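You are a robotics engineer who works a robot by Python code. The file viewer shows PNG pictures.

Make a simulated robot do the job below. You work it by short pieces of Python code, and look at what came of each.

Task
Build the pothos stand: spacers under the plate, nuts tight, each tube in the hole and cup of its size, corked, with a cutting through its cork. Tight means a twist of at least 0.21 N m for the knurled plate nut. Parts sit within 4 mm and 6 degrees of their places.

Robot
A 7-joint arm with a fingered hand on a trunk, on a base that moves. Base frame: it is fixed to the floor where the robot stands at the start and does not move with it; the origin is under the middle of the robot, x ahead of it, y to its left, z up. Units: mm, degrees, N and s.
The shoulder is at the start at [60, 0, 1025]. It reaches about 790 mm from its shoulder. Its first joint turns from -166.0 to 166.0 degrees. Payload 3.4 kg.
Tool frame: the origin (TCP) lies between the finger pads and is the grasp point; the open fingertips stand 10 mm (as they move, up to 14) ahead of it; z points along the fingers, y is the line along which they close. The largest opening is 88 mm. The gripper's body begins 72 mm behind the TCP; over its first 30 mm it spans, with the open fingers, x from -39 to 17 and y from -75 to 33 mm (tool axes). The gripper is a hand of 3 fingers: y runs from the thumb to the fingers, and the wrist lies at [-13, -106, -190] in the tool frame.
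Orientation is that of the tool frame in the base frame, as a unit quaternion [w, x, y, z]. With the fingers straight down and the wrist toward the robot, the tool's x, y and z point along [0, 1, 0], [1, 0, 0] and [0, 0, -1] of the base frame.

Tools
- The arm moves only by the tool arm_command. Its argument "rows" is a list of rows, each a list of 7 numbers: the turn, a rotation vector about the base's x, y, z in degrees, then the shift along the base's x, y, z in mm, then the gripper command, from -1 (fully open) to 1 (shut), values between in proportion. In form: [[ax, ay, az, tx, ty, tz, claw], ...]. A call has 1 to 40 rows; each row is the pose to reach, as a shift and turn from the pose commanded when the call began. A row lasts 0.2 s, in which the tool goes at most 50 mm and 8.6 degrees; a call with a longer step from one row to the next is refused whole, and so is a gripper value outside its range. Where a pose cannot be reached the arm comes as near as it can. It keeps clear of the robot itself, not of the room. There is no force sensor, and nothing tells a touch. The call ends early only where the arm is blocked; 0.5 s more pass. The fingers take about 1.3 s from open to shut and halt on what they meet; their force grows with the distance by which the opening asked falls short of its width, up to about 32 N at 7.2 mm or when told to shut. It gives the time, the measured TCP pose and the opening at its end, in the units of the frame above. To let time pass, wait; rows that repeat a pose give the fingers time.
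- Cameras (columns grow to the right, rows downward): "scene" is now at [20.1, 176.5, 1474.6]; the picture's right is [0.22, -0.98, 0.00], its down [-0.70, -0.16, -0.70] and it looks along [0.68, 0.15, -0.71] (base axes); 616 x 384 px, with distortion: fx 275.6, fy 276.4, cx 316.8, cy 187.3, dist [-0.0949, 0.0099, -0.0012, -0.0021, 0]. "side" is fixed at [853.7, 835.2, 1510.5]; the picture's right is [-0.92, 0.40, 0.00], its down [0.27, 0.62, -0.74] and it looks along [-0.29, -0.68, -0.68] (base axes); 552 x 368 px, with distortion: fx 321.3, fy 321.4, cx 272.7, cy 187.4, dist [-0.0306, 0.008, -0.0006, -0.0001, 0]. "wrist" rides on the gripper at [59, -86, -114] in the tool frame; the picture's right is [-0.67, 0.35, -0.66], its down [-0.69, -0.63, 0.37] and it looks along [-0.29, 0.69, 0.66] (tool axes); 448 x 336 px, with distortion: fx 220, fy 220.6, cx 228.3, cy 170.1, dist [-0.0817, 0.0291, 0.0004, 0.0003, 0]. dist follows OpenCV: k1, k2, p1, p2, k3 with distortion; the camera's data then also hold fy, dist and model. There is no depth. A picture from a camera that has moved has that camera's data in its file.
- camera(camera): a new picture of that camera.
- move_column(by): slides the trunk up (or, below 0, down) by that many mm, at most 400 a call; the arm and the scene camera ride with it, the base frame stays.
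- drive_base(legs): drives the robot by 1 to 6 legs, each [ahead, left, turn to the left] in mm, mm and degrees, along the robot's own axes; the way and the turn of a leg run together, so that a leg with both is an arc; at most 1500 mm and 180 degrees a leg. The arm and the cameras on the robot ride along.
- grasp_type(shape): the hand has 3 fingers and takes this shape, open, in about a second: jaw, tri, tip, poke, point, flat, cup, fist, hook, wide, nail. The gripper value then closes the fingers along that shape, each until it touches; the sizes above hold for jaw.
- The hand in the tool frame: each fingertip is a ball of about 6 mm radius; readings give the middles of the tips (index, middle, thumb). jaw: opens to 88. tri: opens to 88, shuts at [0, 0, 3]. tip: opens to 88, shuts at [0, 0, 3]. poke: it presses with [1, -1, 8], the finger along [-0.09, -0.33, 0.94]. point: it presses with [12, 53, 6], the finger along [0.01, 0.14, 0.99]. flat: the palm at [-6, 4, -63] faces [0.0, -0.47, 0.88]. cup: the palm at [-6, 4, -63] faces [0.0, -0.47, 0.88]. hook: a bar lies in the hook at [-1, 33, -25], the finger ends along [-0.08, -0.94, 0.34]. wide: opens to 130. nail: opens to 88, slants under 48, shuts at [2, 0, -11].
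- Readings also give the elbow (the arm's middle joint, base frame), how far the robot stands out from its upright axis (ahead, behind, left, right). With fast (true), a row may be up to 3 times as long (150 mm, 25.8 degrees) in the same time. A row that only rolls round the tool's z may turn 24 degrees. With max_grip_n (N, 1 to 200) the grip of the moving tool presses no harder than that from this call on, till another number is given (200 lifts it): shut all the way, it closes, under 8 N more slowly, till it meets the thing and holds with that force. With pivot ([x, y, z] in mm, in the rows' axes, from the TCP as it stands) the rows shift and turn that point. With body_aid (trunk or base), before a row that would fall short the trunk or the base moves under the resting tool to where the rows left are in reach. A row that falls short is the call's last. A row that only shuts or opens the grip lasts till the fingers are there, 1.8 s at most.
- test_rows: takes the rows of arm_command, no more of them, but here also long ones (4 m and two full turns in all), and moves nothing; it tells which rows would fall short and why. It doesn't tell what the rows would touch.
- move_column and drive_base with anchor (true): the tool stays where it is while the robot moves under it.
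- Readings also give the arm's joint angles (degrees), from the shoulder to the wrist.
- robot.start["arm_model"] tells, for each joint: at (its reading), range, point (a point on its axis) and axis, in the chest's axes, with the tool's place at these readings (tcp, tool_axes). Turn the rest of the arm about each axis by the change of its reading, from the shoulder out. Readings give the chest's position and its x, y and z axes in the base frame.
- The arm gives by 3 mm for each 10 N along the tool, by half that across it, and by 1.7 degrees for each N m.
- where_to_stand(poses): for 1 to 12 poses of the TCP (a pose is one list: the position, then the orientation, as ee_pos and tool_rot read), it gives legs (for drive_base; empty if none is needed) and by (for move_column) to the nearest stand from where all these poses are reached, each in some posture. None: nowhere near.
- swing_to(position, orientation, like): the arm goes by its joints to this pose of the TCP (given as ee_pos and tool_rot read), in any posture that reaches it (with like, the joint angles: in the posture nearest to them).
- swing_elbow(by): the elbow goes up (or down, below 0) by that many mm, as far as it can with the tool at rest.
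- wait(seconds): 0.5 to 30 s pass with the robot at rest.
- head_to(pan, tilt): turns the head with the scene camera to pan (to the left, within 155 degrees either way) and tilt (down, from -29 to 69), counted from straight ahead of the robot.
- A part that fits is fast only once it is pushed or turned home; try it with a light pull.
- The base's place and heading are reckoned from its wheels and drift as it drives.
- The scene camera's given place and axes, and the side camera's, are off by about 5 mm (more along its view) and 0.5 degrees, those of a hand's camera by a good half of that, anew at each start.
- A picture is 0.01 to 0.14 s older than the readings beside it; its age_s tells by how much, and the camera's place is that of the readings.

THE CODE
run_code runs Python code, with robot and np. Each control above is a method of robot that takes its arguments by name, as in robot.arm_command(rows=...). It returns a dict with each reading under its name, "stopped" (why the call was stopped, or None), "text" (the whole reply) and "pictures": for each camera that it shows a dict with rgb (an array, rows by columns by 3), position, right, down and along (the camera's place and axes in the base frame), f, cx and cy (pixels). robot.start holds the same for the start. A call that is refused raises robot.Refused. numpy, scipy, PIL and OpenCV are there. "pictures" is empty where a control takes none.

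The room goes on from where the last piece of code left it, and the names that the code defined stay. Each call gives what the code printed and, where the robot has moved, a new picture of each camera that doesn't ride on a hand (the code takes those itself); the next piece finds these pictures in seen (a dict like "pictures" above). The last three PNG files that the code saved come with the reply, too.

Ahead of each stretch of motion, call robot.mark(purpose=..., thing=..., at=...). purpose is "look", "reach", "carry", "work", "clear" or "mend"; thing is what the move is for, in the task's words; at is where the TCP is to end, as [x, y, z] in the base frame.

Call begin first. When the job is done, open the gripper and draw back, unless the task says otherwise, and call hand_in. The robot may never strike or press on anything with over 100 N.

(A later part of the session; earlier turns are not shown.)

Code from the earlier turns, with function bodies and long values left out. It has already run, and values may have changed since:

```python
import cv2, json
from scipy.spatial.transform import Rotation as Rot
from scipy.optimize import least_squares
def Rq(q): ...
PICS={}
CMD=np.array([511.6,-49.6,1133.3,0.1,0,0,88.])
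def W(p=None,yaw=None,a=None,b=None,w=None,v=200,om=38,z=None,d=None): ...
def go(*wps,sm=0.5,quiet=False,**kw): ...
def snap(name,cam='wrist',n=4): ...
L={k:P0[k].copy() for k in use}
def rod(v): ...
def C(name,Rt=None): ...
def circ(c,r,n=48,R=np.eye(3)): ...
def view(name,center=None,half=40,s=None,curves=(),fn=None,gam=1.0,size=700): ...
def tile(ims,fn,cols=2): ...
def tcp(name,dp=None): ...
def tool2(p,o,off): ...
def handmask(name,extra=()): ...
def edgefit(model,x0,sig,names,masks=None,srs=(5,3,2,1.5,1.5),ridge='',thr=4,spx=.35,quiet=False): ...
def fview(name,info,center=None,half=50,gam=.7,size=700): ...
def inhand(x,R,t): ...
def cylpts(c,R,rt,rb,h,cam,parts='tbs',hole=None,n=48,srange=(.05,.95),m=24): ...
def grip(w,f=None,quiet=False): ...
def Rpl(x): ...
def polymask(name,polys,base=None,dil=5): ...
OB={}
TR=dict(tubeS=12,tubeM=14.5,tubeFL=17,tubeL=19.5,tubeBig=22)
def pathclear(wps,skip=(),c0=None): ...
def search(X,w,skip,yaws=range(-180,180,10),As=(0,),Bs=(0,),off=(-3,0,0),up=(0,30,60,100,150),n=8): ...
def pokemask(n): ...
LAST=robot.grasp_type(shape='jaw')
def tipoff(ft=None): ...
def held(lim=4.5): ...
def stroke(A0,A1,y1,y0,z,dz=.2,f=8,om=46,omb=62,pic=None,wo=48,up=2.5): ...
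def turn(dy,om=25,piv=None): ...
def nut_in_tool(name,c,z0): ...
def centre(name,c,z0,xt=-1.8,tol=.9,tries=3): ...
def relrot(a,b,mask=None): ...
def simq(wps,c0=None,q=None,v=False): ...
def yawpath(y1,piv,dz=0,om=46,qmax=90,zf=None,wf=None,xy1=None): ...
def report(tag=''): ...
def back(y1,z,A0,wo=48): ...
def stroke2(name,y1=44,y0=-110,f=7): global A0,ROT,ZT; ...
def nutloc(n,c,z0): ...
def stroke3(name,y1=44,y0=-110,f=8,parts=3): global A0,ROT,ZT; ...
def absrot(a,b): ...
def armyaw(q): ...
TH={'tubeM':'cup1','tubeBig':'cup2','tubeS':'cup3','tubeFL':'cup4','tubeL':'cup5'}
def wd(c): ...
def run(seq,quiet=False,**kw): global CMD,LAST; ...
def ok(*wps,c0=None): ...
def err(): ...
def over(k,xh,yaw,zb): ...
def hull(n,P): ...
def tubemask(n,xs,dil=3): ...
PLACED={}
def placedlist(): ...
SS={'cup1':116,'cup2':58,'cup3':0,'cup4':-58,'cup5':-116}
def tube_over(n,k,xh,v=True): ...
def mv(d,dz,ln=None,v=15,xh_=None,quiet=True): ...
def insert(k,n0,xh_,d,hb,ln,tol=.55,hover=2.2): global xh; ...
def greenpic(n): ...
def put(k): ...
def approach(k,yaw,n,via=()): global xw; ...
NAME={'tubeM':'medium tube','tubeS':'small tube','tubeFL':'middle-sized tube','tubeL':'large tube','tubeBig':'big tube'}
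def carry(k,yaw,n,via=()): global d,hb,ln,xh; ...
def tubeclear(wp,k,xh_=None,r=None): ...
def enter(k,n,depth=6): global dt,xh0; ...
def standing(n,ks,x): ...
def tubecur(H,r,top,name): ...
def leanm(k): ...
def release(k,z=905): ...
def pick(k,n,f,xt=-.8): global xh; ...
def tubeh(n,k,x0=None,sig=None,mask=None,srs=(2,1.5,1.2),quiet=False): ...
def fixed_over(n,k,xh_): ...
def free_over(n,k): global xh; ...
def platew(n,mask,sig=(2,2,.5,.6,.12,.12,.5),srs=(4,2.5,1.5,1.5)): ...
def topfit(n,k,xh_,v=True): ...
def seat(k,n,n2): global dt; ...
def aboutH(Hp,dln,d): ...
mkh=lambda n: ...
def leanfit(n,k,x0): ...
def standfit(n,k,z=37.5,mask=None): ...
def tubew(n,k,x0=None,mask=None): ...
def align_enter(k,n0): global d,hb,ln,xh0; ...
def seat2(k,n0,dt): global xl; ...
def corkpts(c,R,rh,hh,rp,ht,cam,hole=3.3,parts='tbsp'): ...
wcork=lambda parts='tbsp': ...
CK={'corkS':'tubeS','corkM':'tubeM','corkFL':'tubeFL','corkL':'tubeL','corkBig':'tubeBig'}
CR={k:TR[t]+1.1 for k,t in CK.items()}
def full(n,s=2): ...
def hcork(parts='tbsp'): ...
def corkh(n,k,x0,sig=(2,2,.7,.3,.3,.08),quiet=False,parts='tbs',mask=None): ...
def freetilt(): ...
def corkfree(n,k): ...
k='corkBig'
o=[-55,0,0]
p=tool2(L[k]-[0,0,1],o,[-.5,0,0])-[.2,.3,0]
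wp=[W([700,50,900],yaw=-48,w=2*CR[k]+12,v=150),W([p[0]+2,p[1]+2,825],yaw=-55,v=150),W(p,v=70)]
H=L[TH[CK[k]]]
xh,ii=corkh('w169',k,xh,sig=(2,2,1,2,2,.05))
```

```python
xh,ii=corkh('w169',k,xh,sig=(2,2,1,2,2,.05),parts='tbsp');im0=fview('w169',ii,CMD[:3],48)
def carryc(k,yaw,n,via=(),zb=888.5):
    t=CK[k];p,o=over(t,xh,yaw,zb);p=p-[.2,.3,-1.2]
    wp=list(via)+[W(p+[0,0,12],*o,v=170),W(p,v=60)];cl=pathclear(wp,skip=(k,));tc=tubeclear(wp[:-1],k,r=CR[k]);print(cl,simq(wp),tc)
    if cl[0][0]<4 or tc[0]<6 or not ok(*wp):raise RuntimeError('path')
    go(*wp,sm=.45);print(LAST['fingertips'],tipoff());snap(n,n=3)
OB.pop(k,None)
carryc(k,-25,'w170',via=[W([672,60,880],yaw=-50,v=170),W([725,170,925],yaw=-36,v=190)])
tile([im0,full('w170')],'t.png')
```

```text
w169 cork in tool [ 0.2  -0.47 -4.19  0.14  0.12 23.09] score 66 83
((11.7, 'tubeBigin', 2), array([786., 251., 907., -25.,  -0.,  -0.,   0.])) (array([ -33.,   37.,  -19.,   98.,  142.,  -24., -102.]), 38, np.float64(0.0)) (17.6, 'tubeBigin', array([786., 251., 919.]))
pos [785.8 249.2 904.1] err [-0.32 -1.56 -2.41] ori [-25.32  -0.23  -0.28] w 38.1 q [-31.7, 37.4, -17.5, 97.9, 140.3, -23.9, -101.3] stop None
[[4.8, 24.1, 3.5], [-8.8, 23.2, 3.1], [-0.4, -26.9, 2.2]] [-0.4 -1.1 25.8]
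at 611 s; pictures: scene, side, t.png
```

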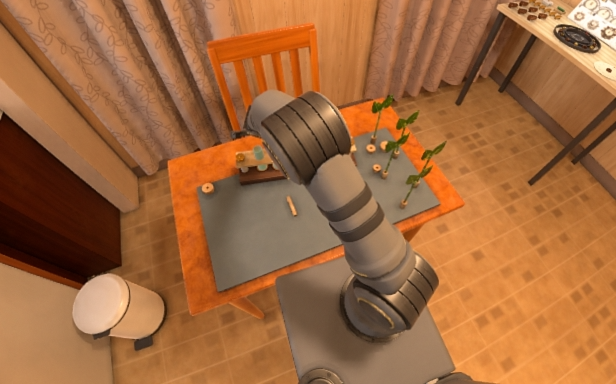

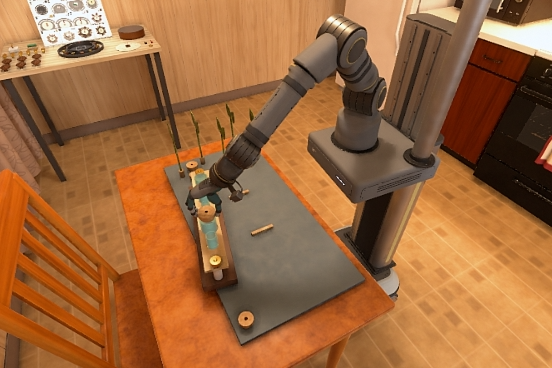

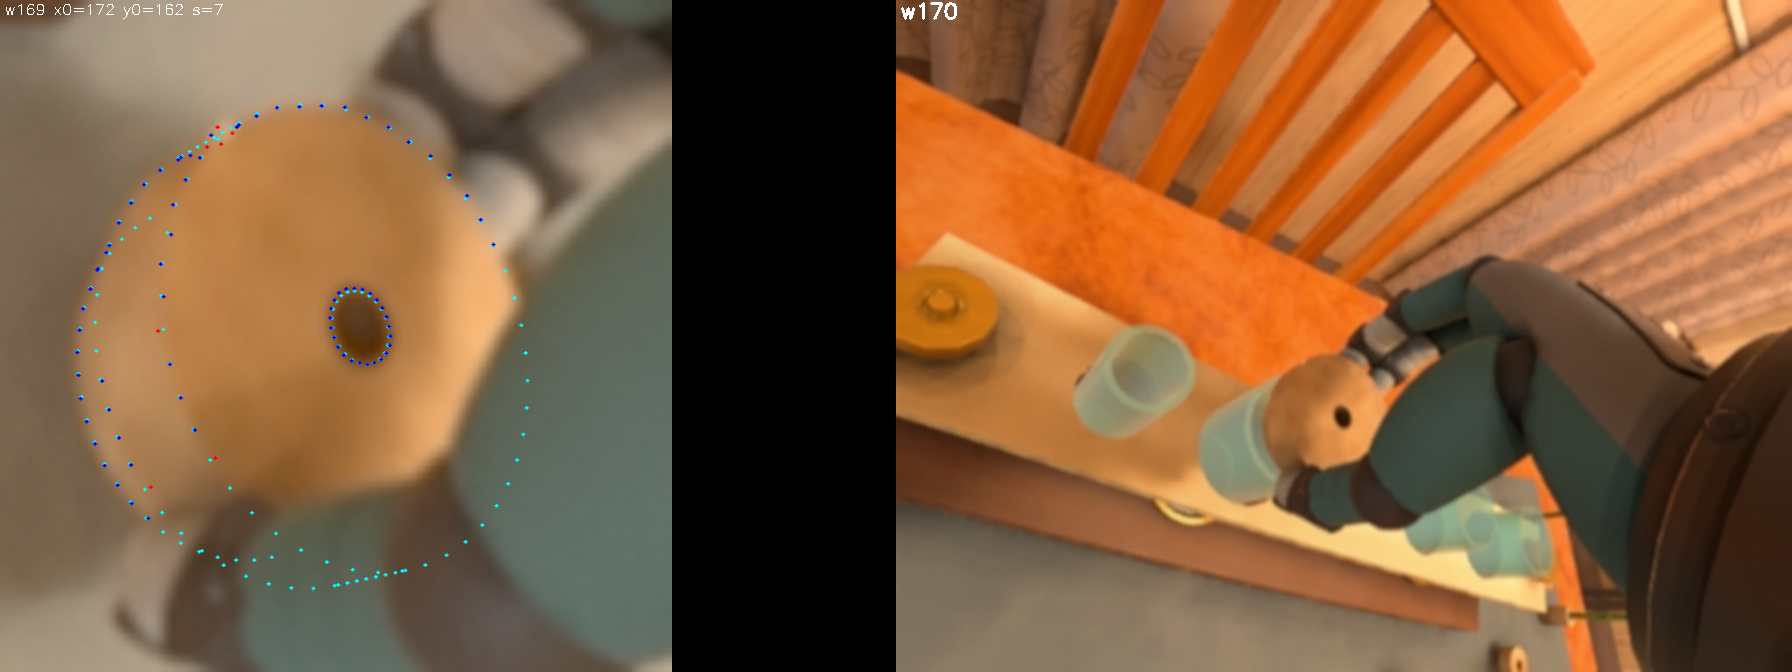

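```python
CORKED={}
def corkhull(n,c,Rt,r):
    return [hull(n,np.vstack([circ(c,r,R=Rt),circ(c-Rt[:,2]*11,r,R=Rt)])),hull(n,np.vstack([circ(c,r-4,R=Rt),circ(c-Rt[:,2]*21,r-4,R=Rt)]))]
def placedlist(): return [(np.r_[L[TH[kk]][:2],883+11.5*(kk in CORKED)],np.eye(3),TR[kk]+1.5,42+11.5*(kk in CORKED)) for kk in PLACED]
def rimfit(n,k,xh_,v=True,zs=.5):
    t_=CK[k];R,t=tcp(n);c,Rt=inhand(xh_,R,t);hs=corkhull(n,c,Rt,CR[k])
    x,ip=platew(n,polymask(n,hs,base=tubemask(n,placedlist()),dil=3));H=x[:3]+Rpl(x)[:,0]*SS[TH[t_]];mk=polymask(n,hs,dil=3)
    def m(y,nn,cam):
        Hm=H+[y[3],y[4],-4];u=y[:3]-Hm;Rr=Rot.align_vectors([u],[[0,0,1]])[0].as_matrix();a=cylpts(y[:3],Rr,TR[t_],TR[t_],np.linalg.norm(u)-4,cam,'ts',n=72,srange=(.03,.9));b=cylpts(y[:3],Rr,TR[t_]-2.45,TR[t_]-2.45,1,cam,'t',n=72);return [np.concatenate(z) for z in zip(a,b)]
    res=[];e=(C(n)['position']-H)[:2];e/=np.linalg.norm(e);y0=np.r_[H+[0,0,36.6],0,0];sg=np.array([1.2,1.2,zs,.4,.4])
    for s in(0,1,-1,2,-2):
        y,ii=edgefit(m,y0+np.r_[s*e,0,0,0],sg,[n],masks={n:mk},srs=(1.5,1.2,1.2),thr=2.5,quiet=True);sc=np.exp(-.5*(ii[n]['e']/.4)**2).sum()-.5*(((y-y0)/sg)**2).sum();res.append((sc,y,ii))
    sc,y,ii=max(res,key=lambda r:r[0]);b=c-Rt[:,2]*21;d=(b-y[:3])[:2]
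    if v:print(n,'hole',H.round(1),'glare %.1f'%x[6],len(ip[n]['e']),'rim-hole',(y[:3]-H).round(1),'sc',[round(r[0]) for r in res],'| plug-rim',d.round(2),'h %.1f'%(b[2]-y[2]),'lean',np.degrees(Rt[:2,2]).round(1),'cam dir',e.round(2))
    return y[:3],d,b[2]-y[2],np.degrees(Rt[:2,2]),ii,ip
xh,ih=corkh('w170',k,xh,sig=(1,1,.5,1,1,.05),parts='tbsp')
Y,d,hb,ln,ii,ip=rimfit('w170',k,xh)
tile([fview('w170',ih,Y,56),fview('w170',ii,Y,56),fview('w170',ip,Y,170),view('w170',Y,half=40,gam=1.3)],'t.png')
```

```text
w170 cork in tool [ 0.13 -0.22 -3.9   0.04 -0.19 23.08] score 69 78
w170 hole [785.6 250.3 845.8] glare 0.7 82 rim-hole [ 1.4  1.2 37.1] sc [41, 25, 24, 24, 19] | plug-rim [-0.68 -1.82] h 3.9 lean [0.1 0.5] cam dir [-0.5   0.86]
at 611 s; pictures: t.png
```

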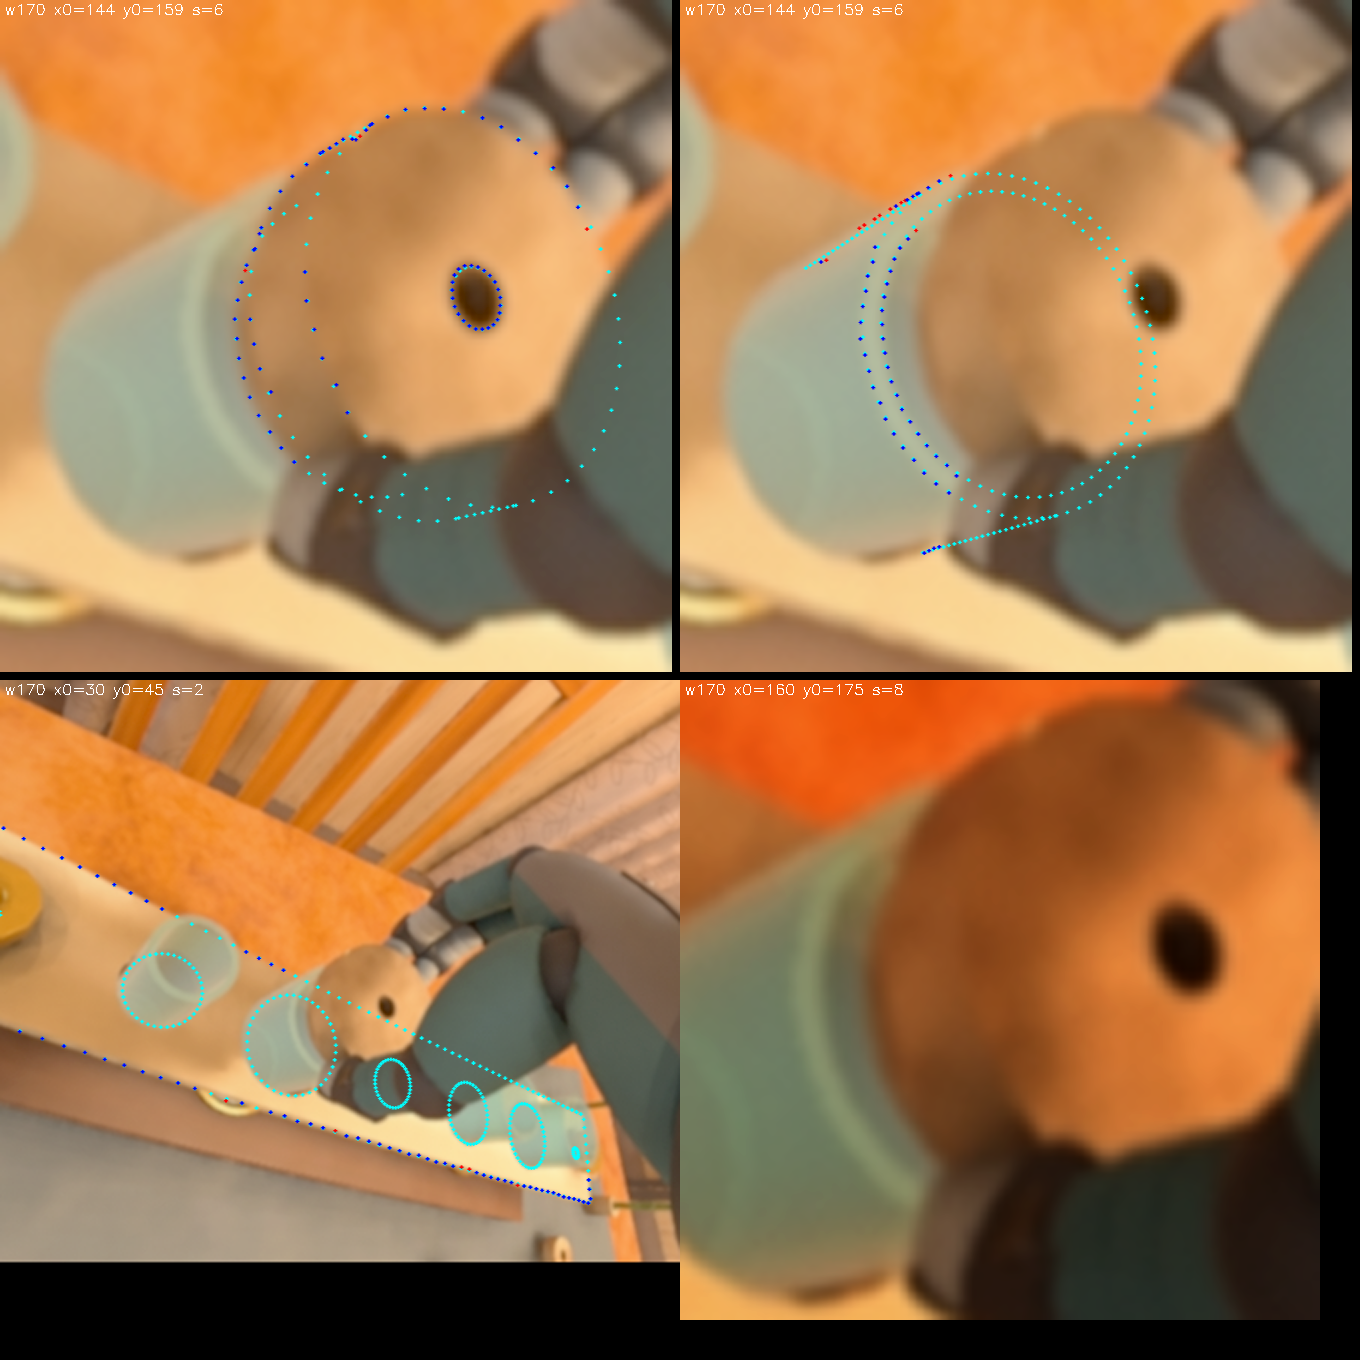

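```python
go(mv(d,-(hb-1.3),ln),sm=.2);snap('w171',n=3)
xh,ih=corkh('w171',k,xh,sig=(1,1,.3,1,1,.05),parts='tbsp')
Y,d,hb,ln,ii,ip=rimfit('w171',k,xh)
tile([fview('w171',ih,Y,56),fview('w171',ii,Y,56)],'t.png')
for n in ['w137','w146','w154','w167']:
    try:standfit(n,'tubeBig',36.6)
    except Exception as e:print(n,e)
```

```text
pos [788.5 251.7 902.6] err [ 1.73 -0.74 -1.3 ] ori [-25.32  -0.12   0.19] w 38.1 q [-31.6, 37.7, -17.4, 97.7, 140.3, -23.4, -100.9] stop None
w171 cork in tool [ 0.1  -0.16 -3.8  -0.12 -0.04 23.09] score 65 75
w171 hole [786.4 251.  846.1] glare 0.8 85 rim-hole [ 1.3  0.6 36.7] sc [33, 21, 19, 19, 19] | plug-rim [0.6  0.46] h 3.0 lean [-0.3 -0.1] cam dir [-0.5   0.87]
w137 tubeBig top-hole [ 0.   0.  36.6] score 0 hole [786.3 251.  846.3]
w146 tubeBig top-hole [ 1.1  0.  37. ] score 110 hole [785.8 251.3 846.1]
w154 tubeBig top-hole [ 1.2  2.4 36.6] score 17 hole [785.9 251.8 846.4]
w167 tubeBig top-hole [ 0.   0.  36.6] score 0 hole [786.2 251.4 846.1]
at 611 s; pictures: scene, side, t.png
```

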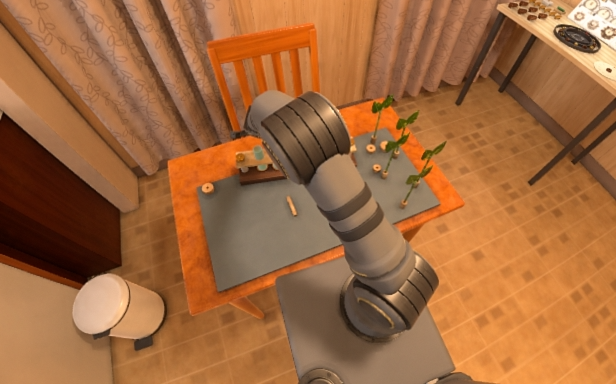

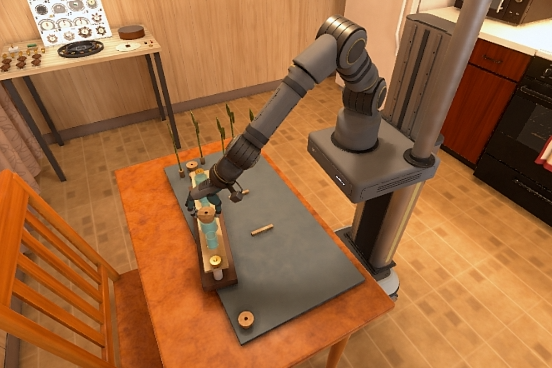

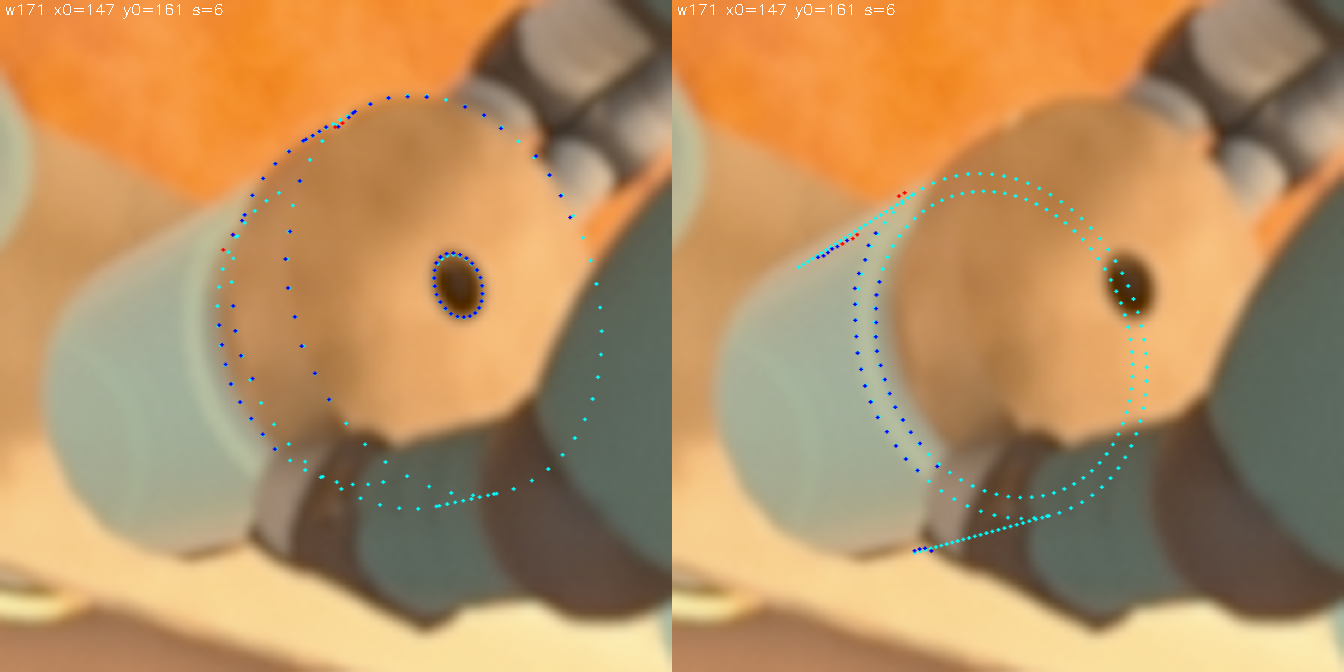

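```python
robot.mark(purpose='work',thing=NAME[k],at=[float(CMD[0]),float(CMD[1]),889.])
go(mv([.2,.6],-6.5,None,v=14),sm=.2);print(LAST['fingertips'],tipoff());snap('w172',n=2)
xh2,ih=corkh('w172',k,xh,sig=(1,1,1,2,2,.05),parts='tbs')
Y2,d,hb,ln,ii,ip=rimfit('w172',k,xh2)
tile([fview('w172',ih,Y,56),fview('w172',ii,Y,56)],'t.png')
```

```text
pos [786.9 249.7 894.7] err [ 0.33 -2.14 -2.7 ] ori [-25.32  -0.12   0.19] w 38.1 q [-31.8, 38.6, -17.9, 98.1, 139.7, -22.3, -99.8] stop None
[[4.8, 24.1, 3.5], [-8.8, 23.2, 3.1], [-0.4, -26.9, 2.2]] [-0.4 -1.1 25.8]
w172 cork in tool [-0.27  0.   -3.66  0.63  2.04 23.1 ] score 58 68
w172 hole [785.2 250.7 846. ] glare 0.6 86 rim-hole [-0.6  1.2 36.7] sc [7, 10, 6, 12, 4] | plug-rim [ 1.82 -1.1 ] h -5.3 lean [-0.4 -2.3] cam dir [-0.51  0.86]
at 613 s; pictures: scene, side, t.png
```

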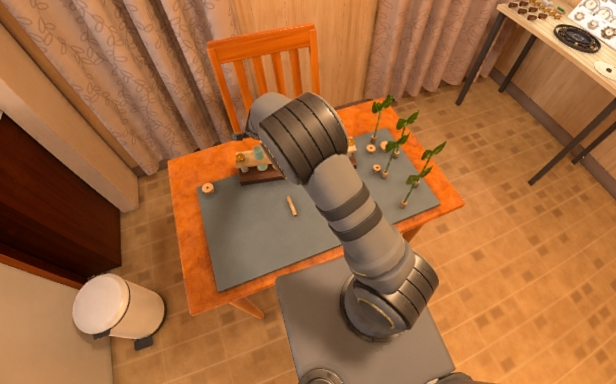

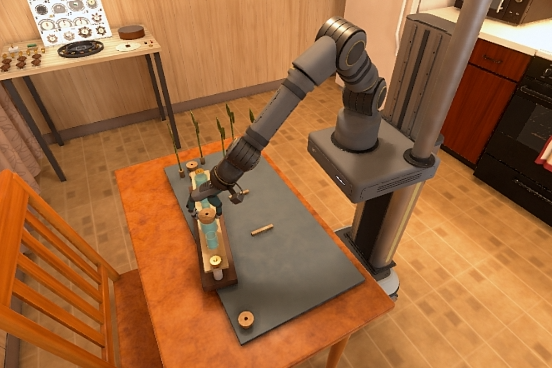

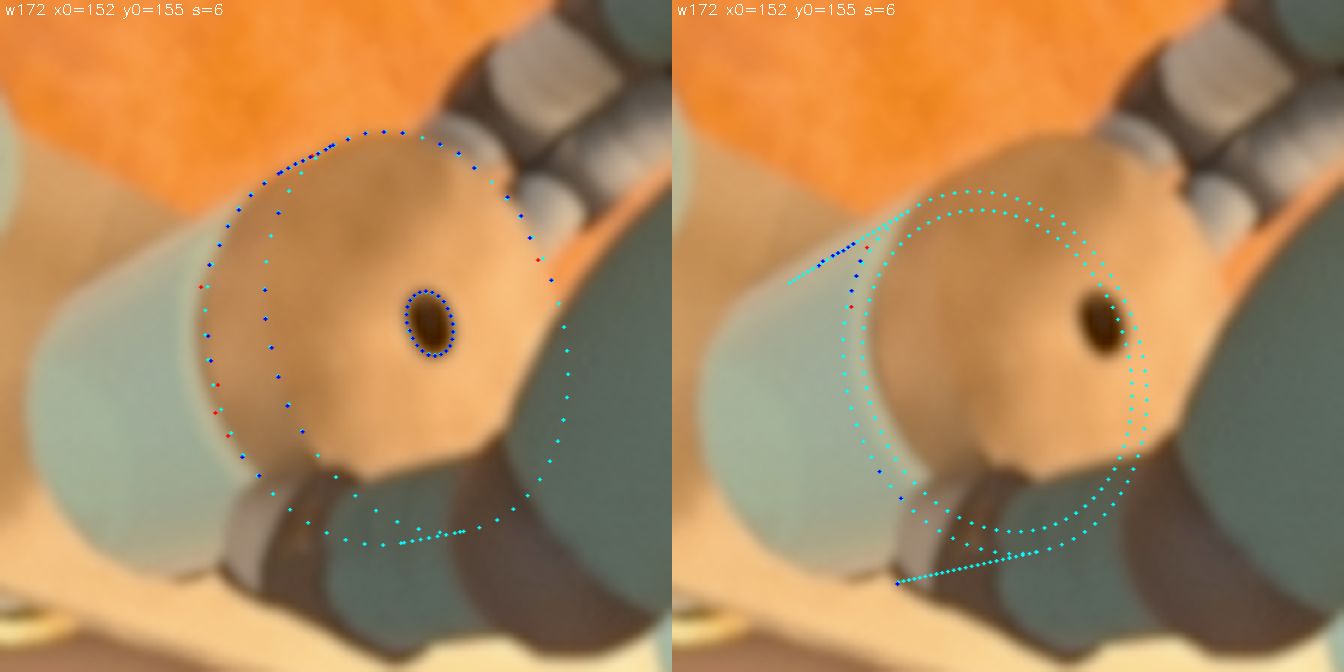

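```python
go(W([CMD[0]-.6,CMD[1]+.4,888.0],v=14),sm=.2);print(LAST['fingertips'],tipoff());snap('w173',n=2)
xh2,ih=corkh('w173',k,xh,sig=(1,1,1,2,2,.05),parts='tbs');c,Rt=inhand(xh2,*tcp('w173'));print(c)
tile([fview('w173',ih,Y,56),view('w173',Y,half=56,gam=1.2)],'t.png')
```

```text
pos [786.2 251.5 887.8] err [ 0.23 -0.74 -0.2 ] ori [-25.32  -0.28   0.23] w 37.9 q [-32.5, 39.7, -18.5, 98.1, 138.9, -21.4, -98.2] stop None
[[4.8, 24.1, 3.5], [-8.8, 23.2, 3.1], [-0.4, -26.9, 2.2]] [-0.4 -1.1 25.8]
w173 cork in tool [-0.09  0.49 -3.84 -0.49 -0.39 23.09] score 62 69
[786.58 251.13 891.84]
at 614 s; pictures: scene, side, t.png
```

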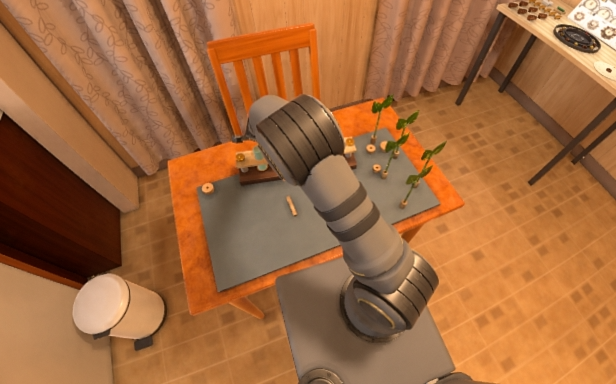

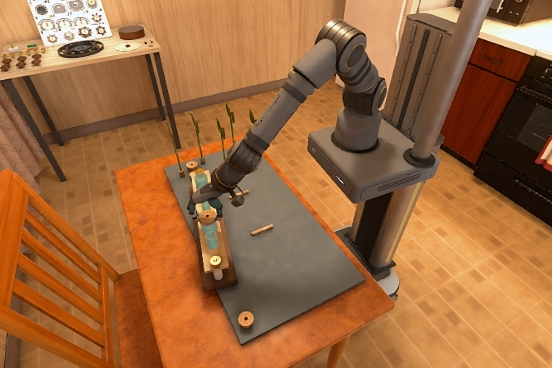

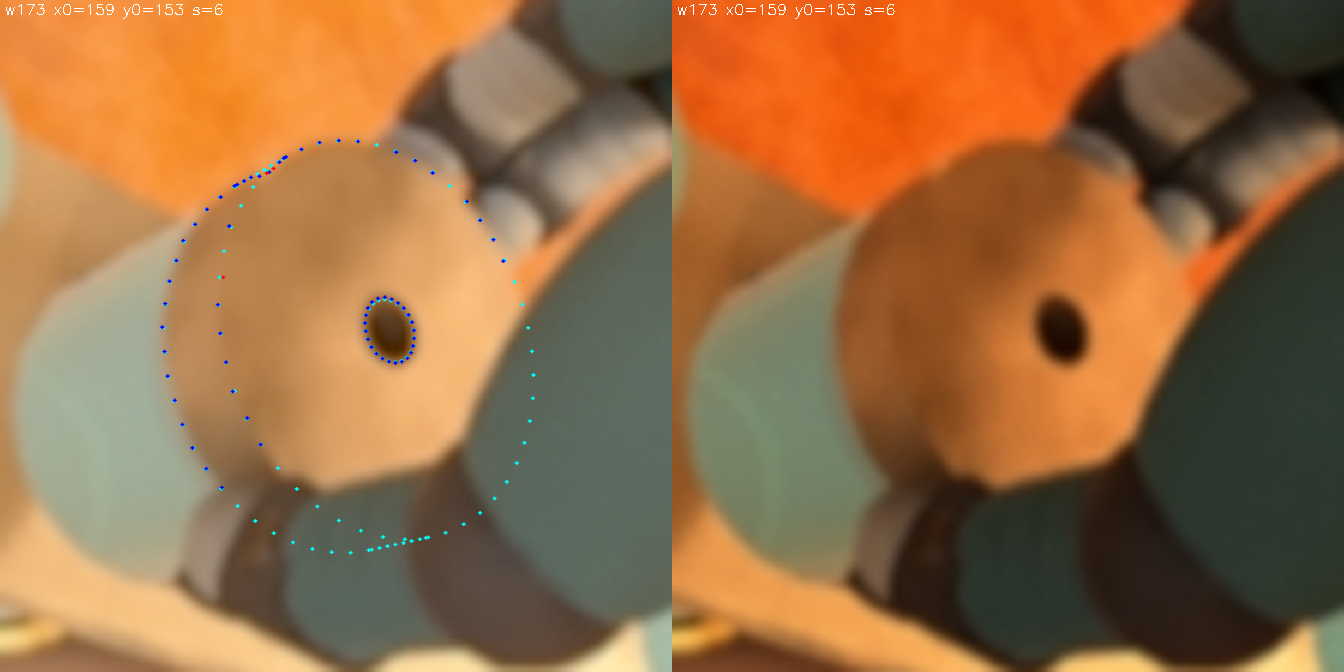

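```python
def corkrel(n,k,x0,v=True):
    x_,ih=corkh(n,k,x0,sig=(1,1,.6,2,2,.05),parts='tbs',quiet=True);R,t=tcp(n);c,Rt=inhand(x_,R,t);hs=corkhull(n,c,Rt,CR[k])
    x,ip=platew(n,polymask(n,hs,base=tubemask(n,placedlist()),dil=3));H=x[:3]+Rpl(x)[:,0]*SS[TH[CK[k]]]
    if v:print(n,'cork top-hole',(c-H).round(1),'hole',H.round(1),'in tool',x_[:5].round(1),'lean',np.degrees(Rt[:2,2]).round(1),'err',(np.array(PICS[n]['ee_pos'])-PICS[n]['cmd'][:3]).round(1))
    return x_,c-H,ih
corkrel('w173',k,xh)
go(W(d=[0,0,-2.5],v=12),sm=.2);print(LAST['fingertips']);snap('w174',n=2);corkrel('w174',k,xh)
go(W(z=894.5,v=15),sm=.2);print(LAST['fingertips']);snap('w175',n=2);corkrel('w175',k,xh)
tile([view(n,[212,212],half=56,gam=1.2) for n in['w172','w173','w174','w175']],'t.png')
```

```text
w173 cork top-hole [ 1.3  0.3 45.9] hole [785.3 250.8 845.8] in tool [-0.1  0.6 -3.8 -0.6 -0.5] lean [-0.6  0.6] err [ 0.2 -0.7 -0.2]
pos [786.  251.3 887.3] err [ 0.03 -0.94  1.8 ] ori [-25.07  -0.34   0.33] w 37.9 q [-32.6, 39.8, -18.6, 98.2, 138.8, -21.2, -98.1] stop None
[[4.8, 24.1, 3.5], [-8.8, 23.2, 3.1], [-0.4, -26.9, 2.2]]
w174 cork top-hole [ 1.3  0.2 46. ] hole [785.4 250.8 845.7] in tool [ 0.   0.7 -4.2 -0.4 -0.8] lean [-0.5  0.7] err [ 0.  -0.9  1.8]
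pos [786.4 251.7 893.3] err [ 0.43 -0.54 -1.2 ] ori [-25.32  -0.03   0.25] w 37.9 q [-31.8, 38.8, -17.7, 98.1, 139.0, -22.3, -99.0] stop None
[[4.8, 24.1, 3.5], [-8.8, 23.2, 3.1], [-0.4, -26.9, 2.2]]
w175 cork top-hole [ 1.3  0.4 51.2] hole [785.4 250.8 846. ] in tool [ 0.2  0.4 -3.7 -0.3 -1.3] lean [0.2 1.1] err [ 0.4 -0.5 -1.2]
at 616 s; pictures: scene, side, t.png
```

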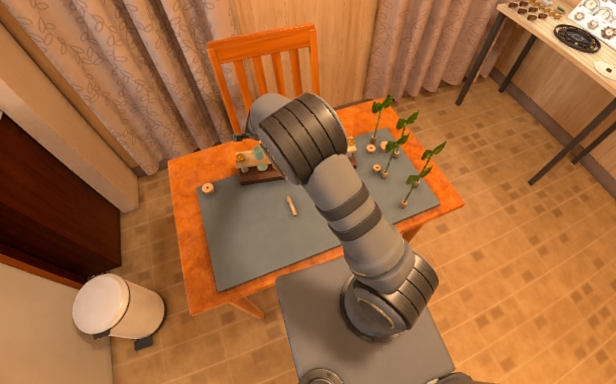

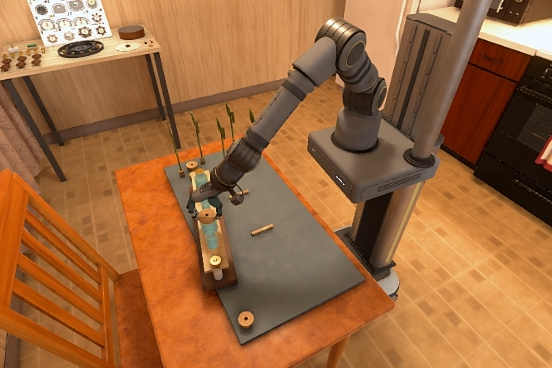

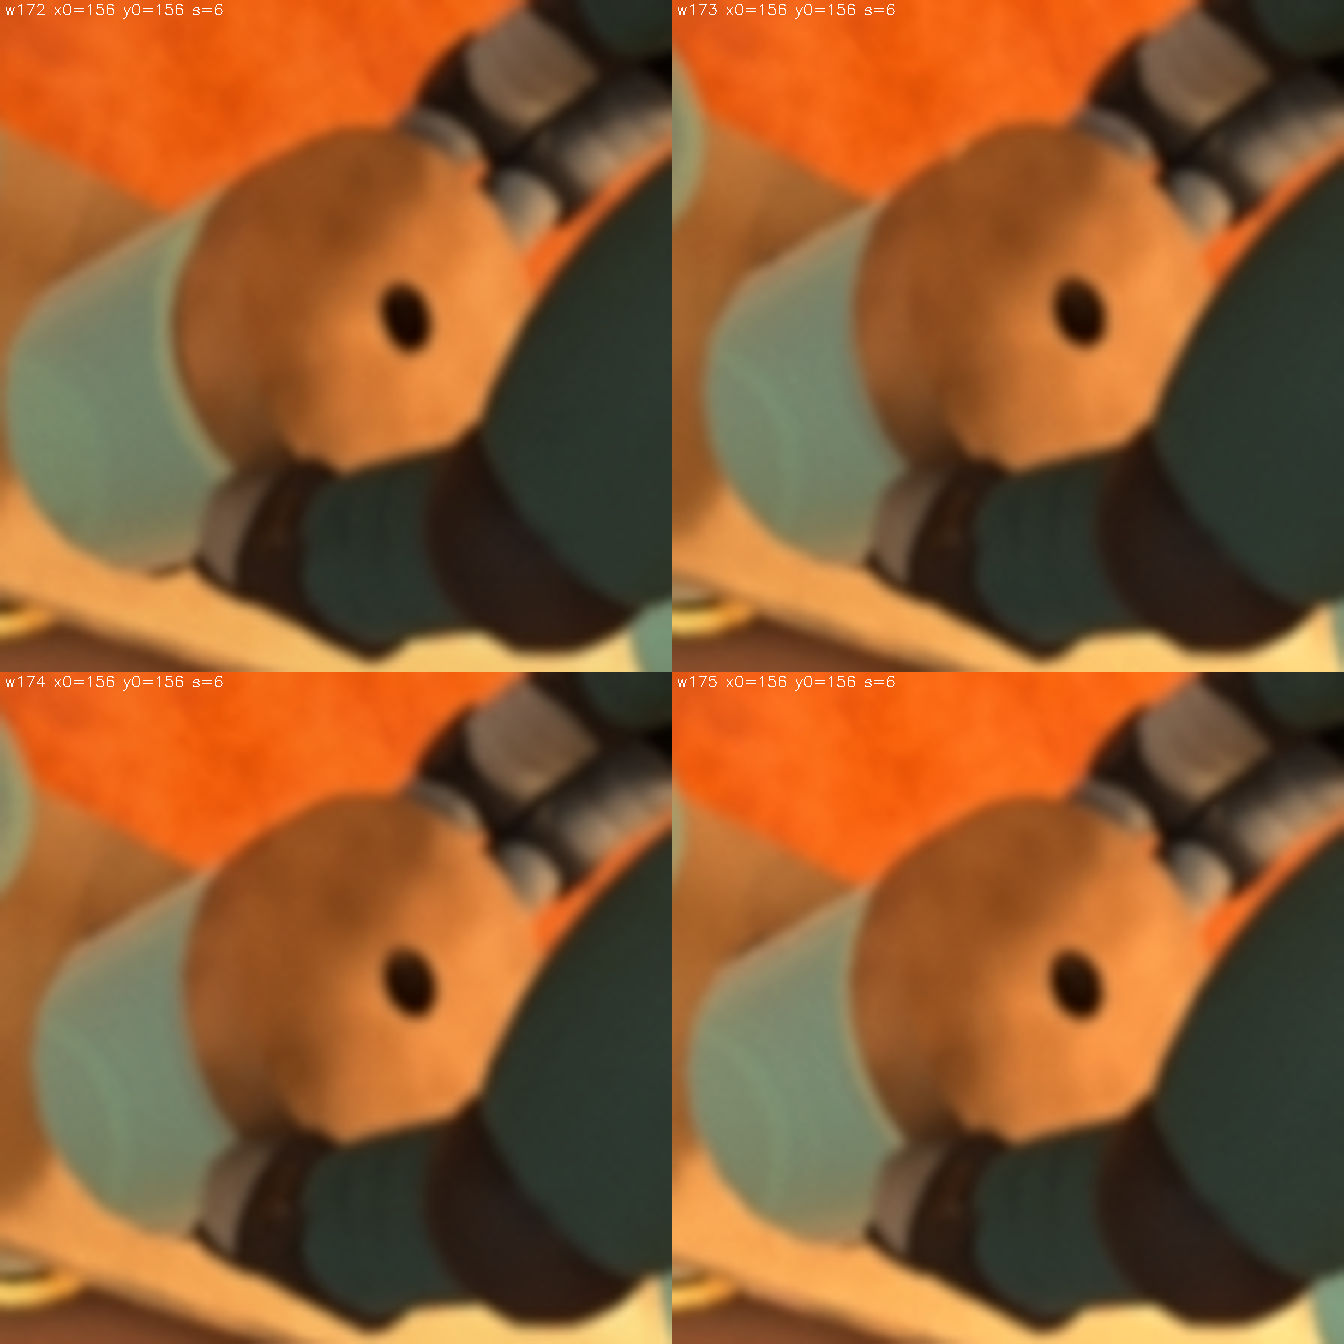

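```python
snap('w175b',n=8);snap('sd175','side',n=8)
def prof(n,k):
    # colour profile on the camera-side wall of the tube, as a function of world height
    H=np.r_[L[TH[CK[k]]][:2],0];p=C(n);e=(p['position']-H)[:2];e/=np.linalg.norm(e);return p
def enh(n,c,half,size=670):
    im=view(n,c,half=half,size=size).astype(float);g=im[...,1]-.0*im[...,0];g=cv2.GaussianBlur(g,(0,0),2)-cv2.GaussianBlur(g,(0,0),14);o=np.clip(128+g*14,0,255).astype(np.uint8);o=np.dstack([o]*3);cv2.putText(o,n,(4,18),0,.7,(255,255,0),2);return o
tile([enh(n,[190,218],48) for n in['w170','w171','w172','w173','w174','w175b']],'t.png',3)
```

```text
at 616 s; pictures: t.png
```

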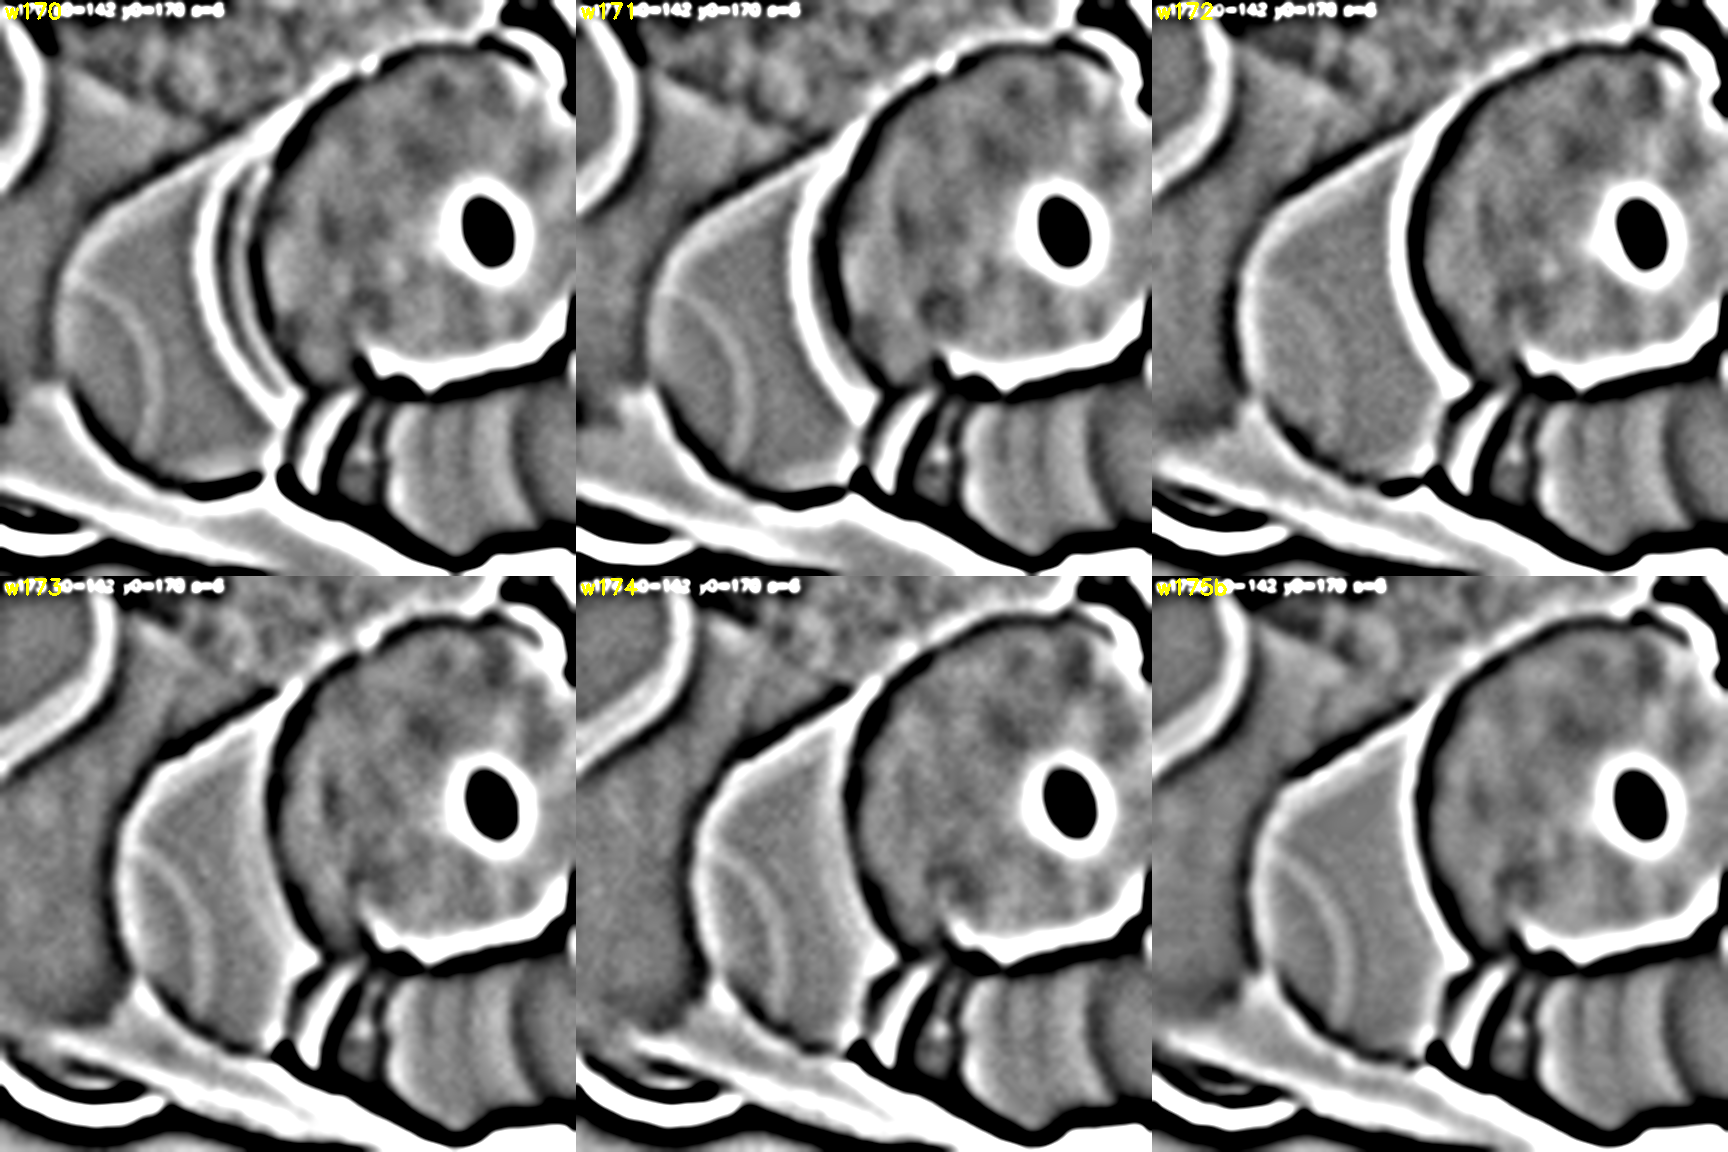

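```python
robot.mark(purpose='work',thing=NAME[k],at=[float(CMD[0]),float(CMD[1]),886.])
go(W(z=904,v=25),sm=.2,max_grip_n=15);print(LAST['fingertips'],tipoff());snap('w176',n=3)
xh,ih=corkh('w176',k,xh,sig=(1,1,.3,1,1,.05),parts='tbsp')
Y,d,hb,ln,ii,ip=rimfit('w176',k,xh)
tile([fview('w176',ih,Y,56),fview('w176',ii,Y,56)],'t.png')
```

```text
pos [785.9 250.8 901.9] err [-0.07 -1.44 -2.1 ] ori [-25.32  -0.03   0.25] w 35.9 q [-31.1, 37.3, -16.9, 98.3, 139.2, -23.3, -100.1] stop None
[[6.1, 23.8, 3.3], [-9.9, 23.1, 3.2], [-1.5, -26.3, 2.2]] [-0.8 -0.8 25.5]
w176 cork in tool [ 0.85  0.53 -3.83  0.04 -1.44 23.1 ] score 65 77
w176 hole [785.9 250.9 845.8] glare 0.8 87 rim-hole [ 0.6  0.9 37. ] sc [59, 59, 14, 45, 29] | plug-rim [ 0.47 -1.21] h 2.7 lean [0.5 1.1] cam dir [-0.51  0.86]
at 617 s; pictures: scene, side, t.png
```

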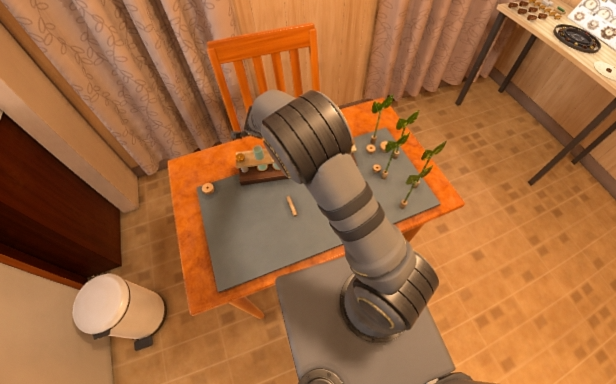

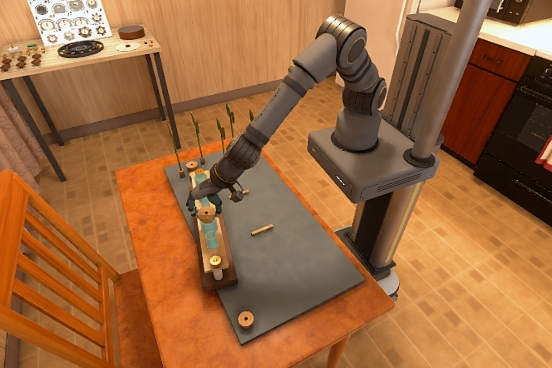

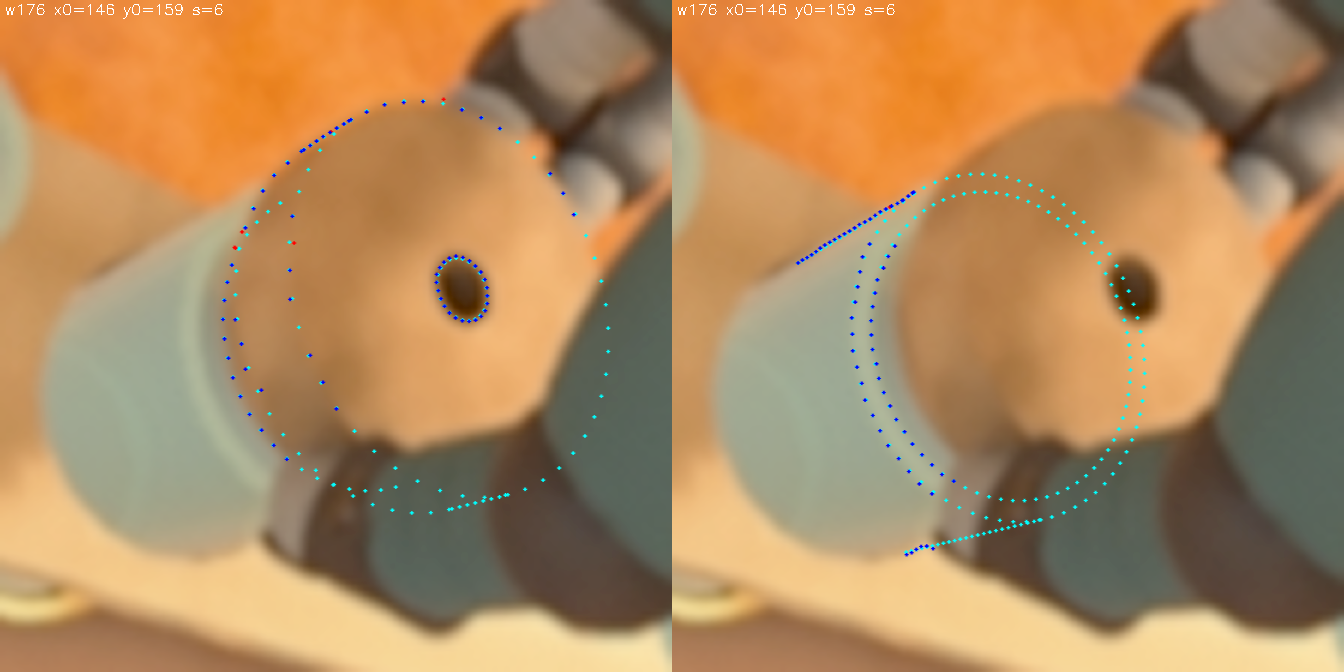

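```python
go(W([CMD[0],CMD[1]+.3,895.5],v=12),sm=.2);print(LAST['fingertips'])
if err()[2]<.8:
    go(W(z=881.5,v=12),sm=.2);print(LAST['fingertips'],tipoff());snap('w177',n=2);corkrel('w177',k,xh)
    tile([view(n,[212,212],half=56,gam=1.2) for n in['w174','w177']],'t.png')
```

```text
pos [787.1 252.8 893.7] err [ 1.13  0.26 -1.8 ] ori [-25.32  -0.03   0.25] w 35.9 q [-31.5, 38.9, -17.3, 97.9, 138.5, -22.4, -98.7] stop None
[[6.1, 23.8, 3.3], [-9.9, 23.1, 3.2], [-0.5, -25.9, 1.6]]
pos [786.7 251.8 884.4] err [ 0.73 -0.74  2.9 ] ori [-25.32  -0.34   0.33] w 34.7 q [-33.1, 40.4, -19.5, 97.9, 139.9, -20.6, -98.7] stop None
[[5.2, 22.1, 2.9], [-10.9, 21.0, 2.0], [-0.7, -24.7, 2.4]] [-1.3 -0.8 23.9]
w177 cork top-hole [-0.5  0.1 42.7] hole [785.1 251.4 846. ] in tool [-1.  -1.5 -3.8 -2.8 -6.9] lean [-0.   7.2] err [ 0.7 -0.7  2.9]
at 620 s; pictures: scene, side, t.png
```

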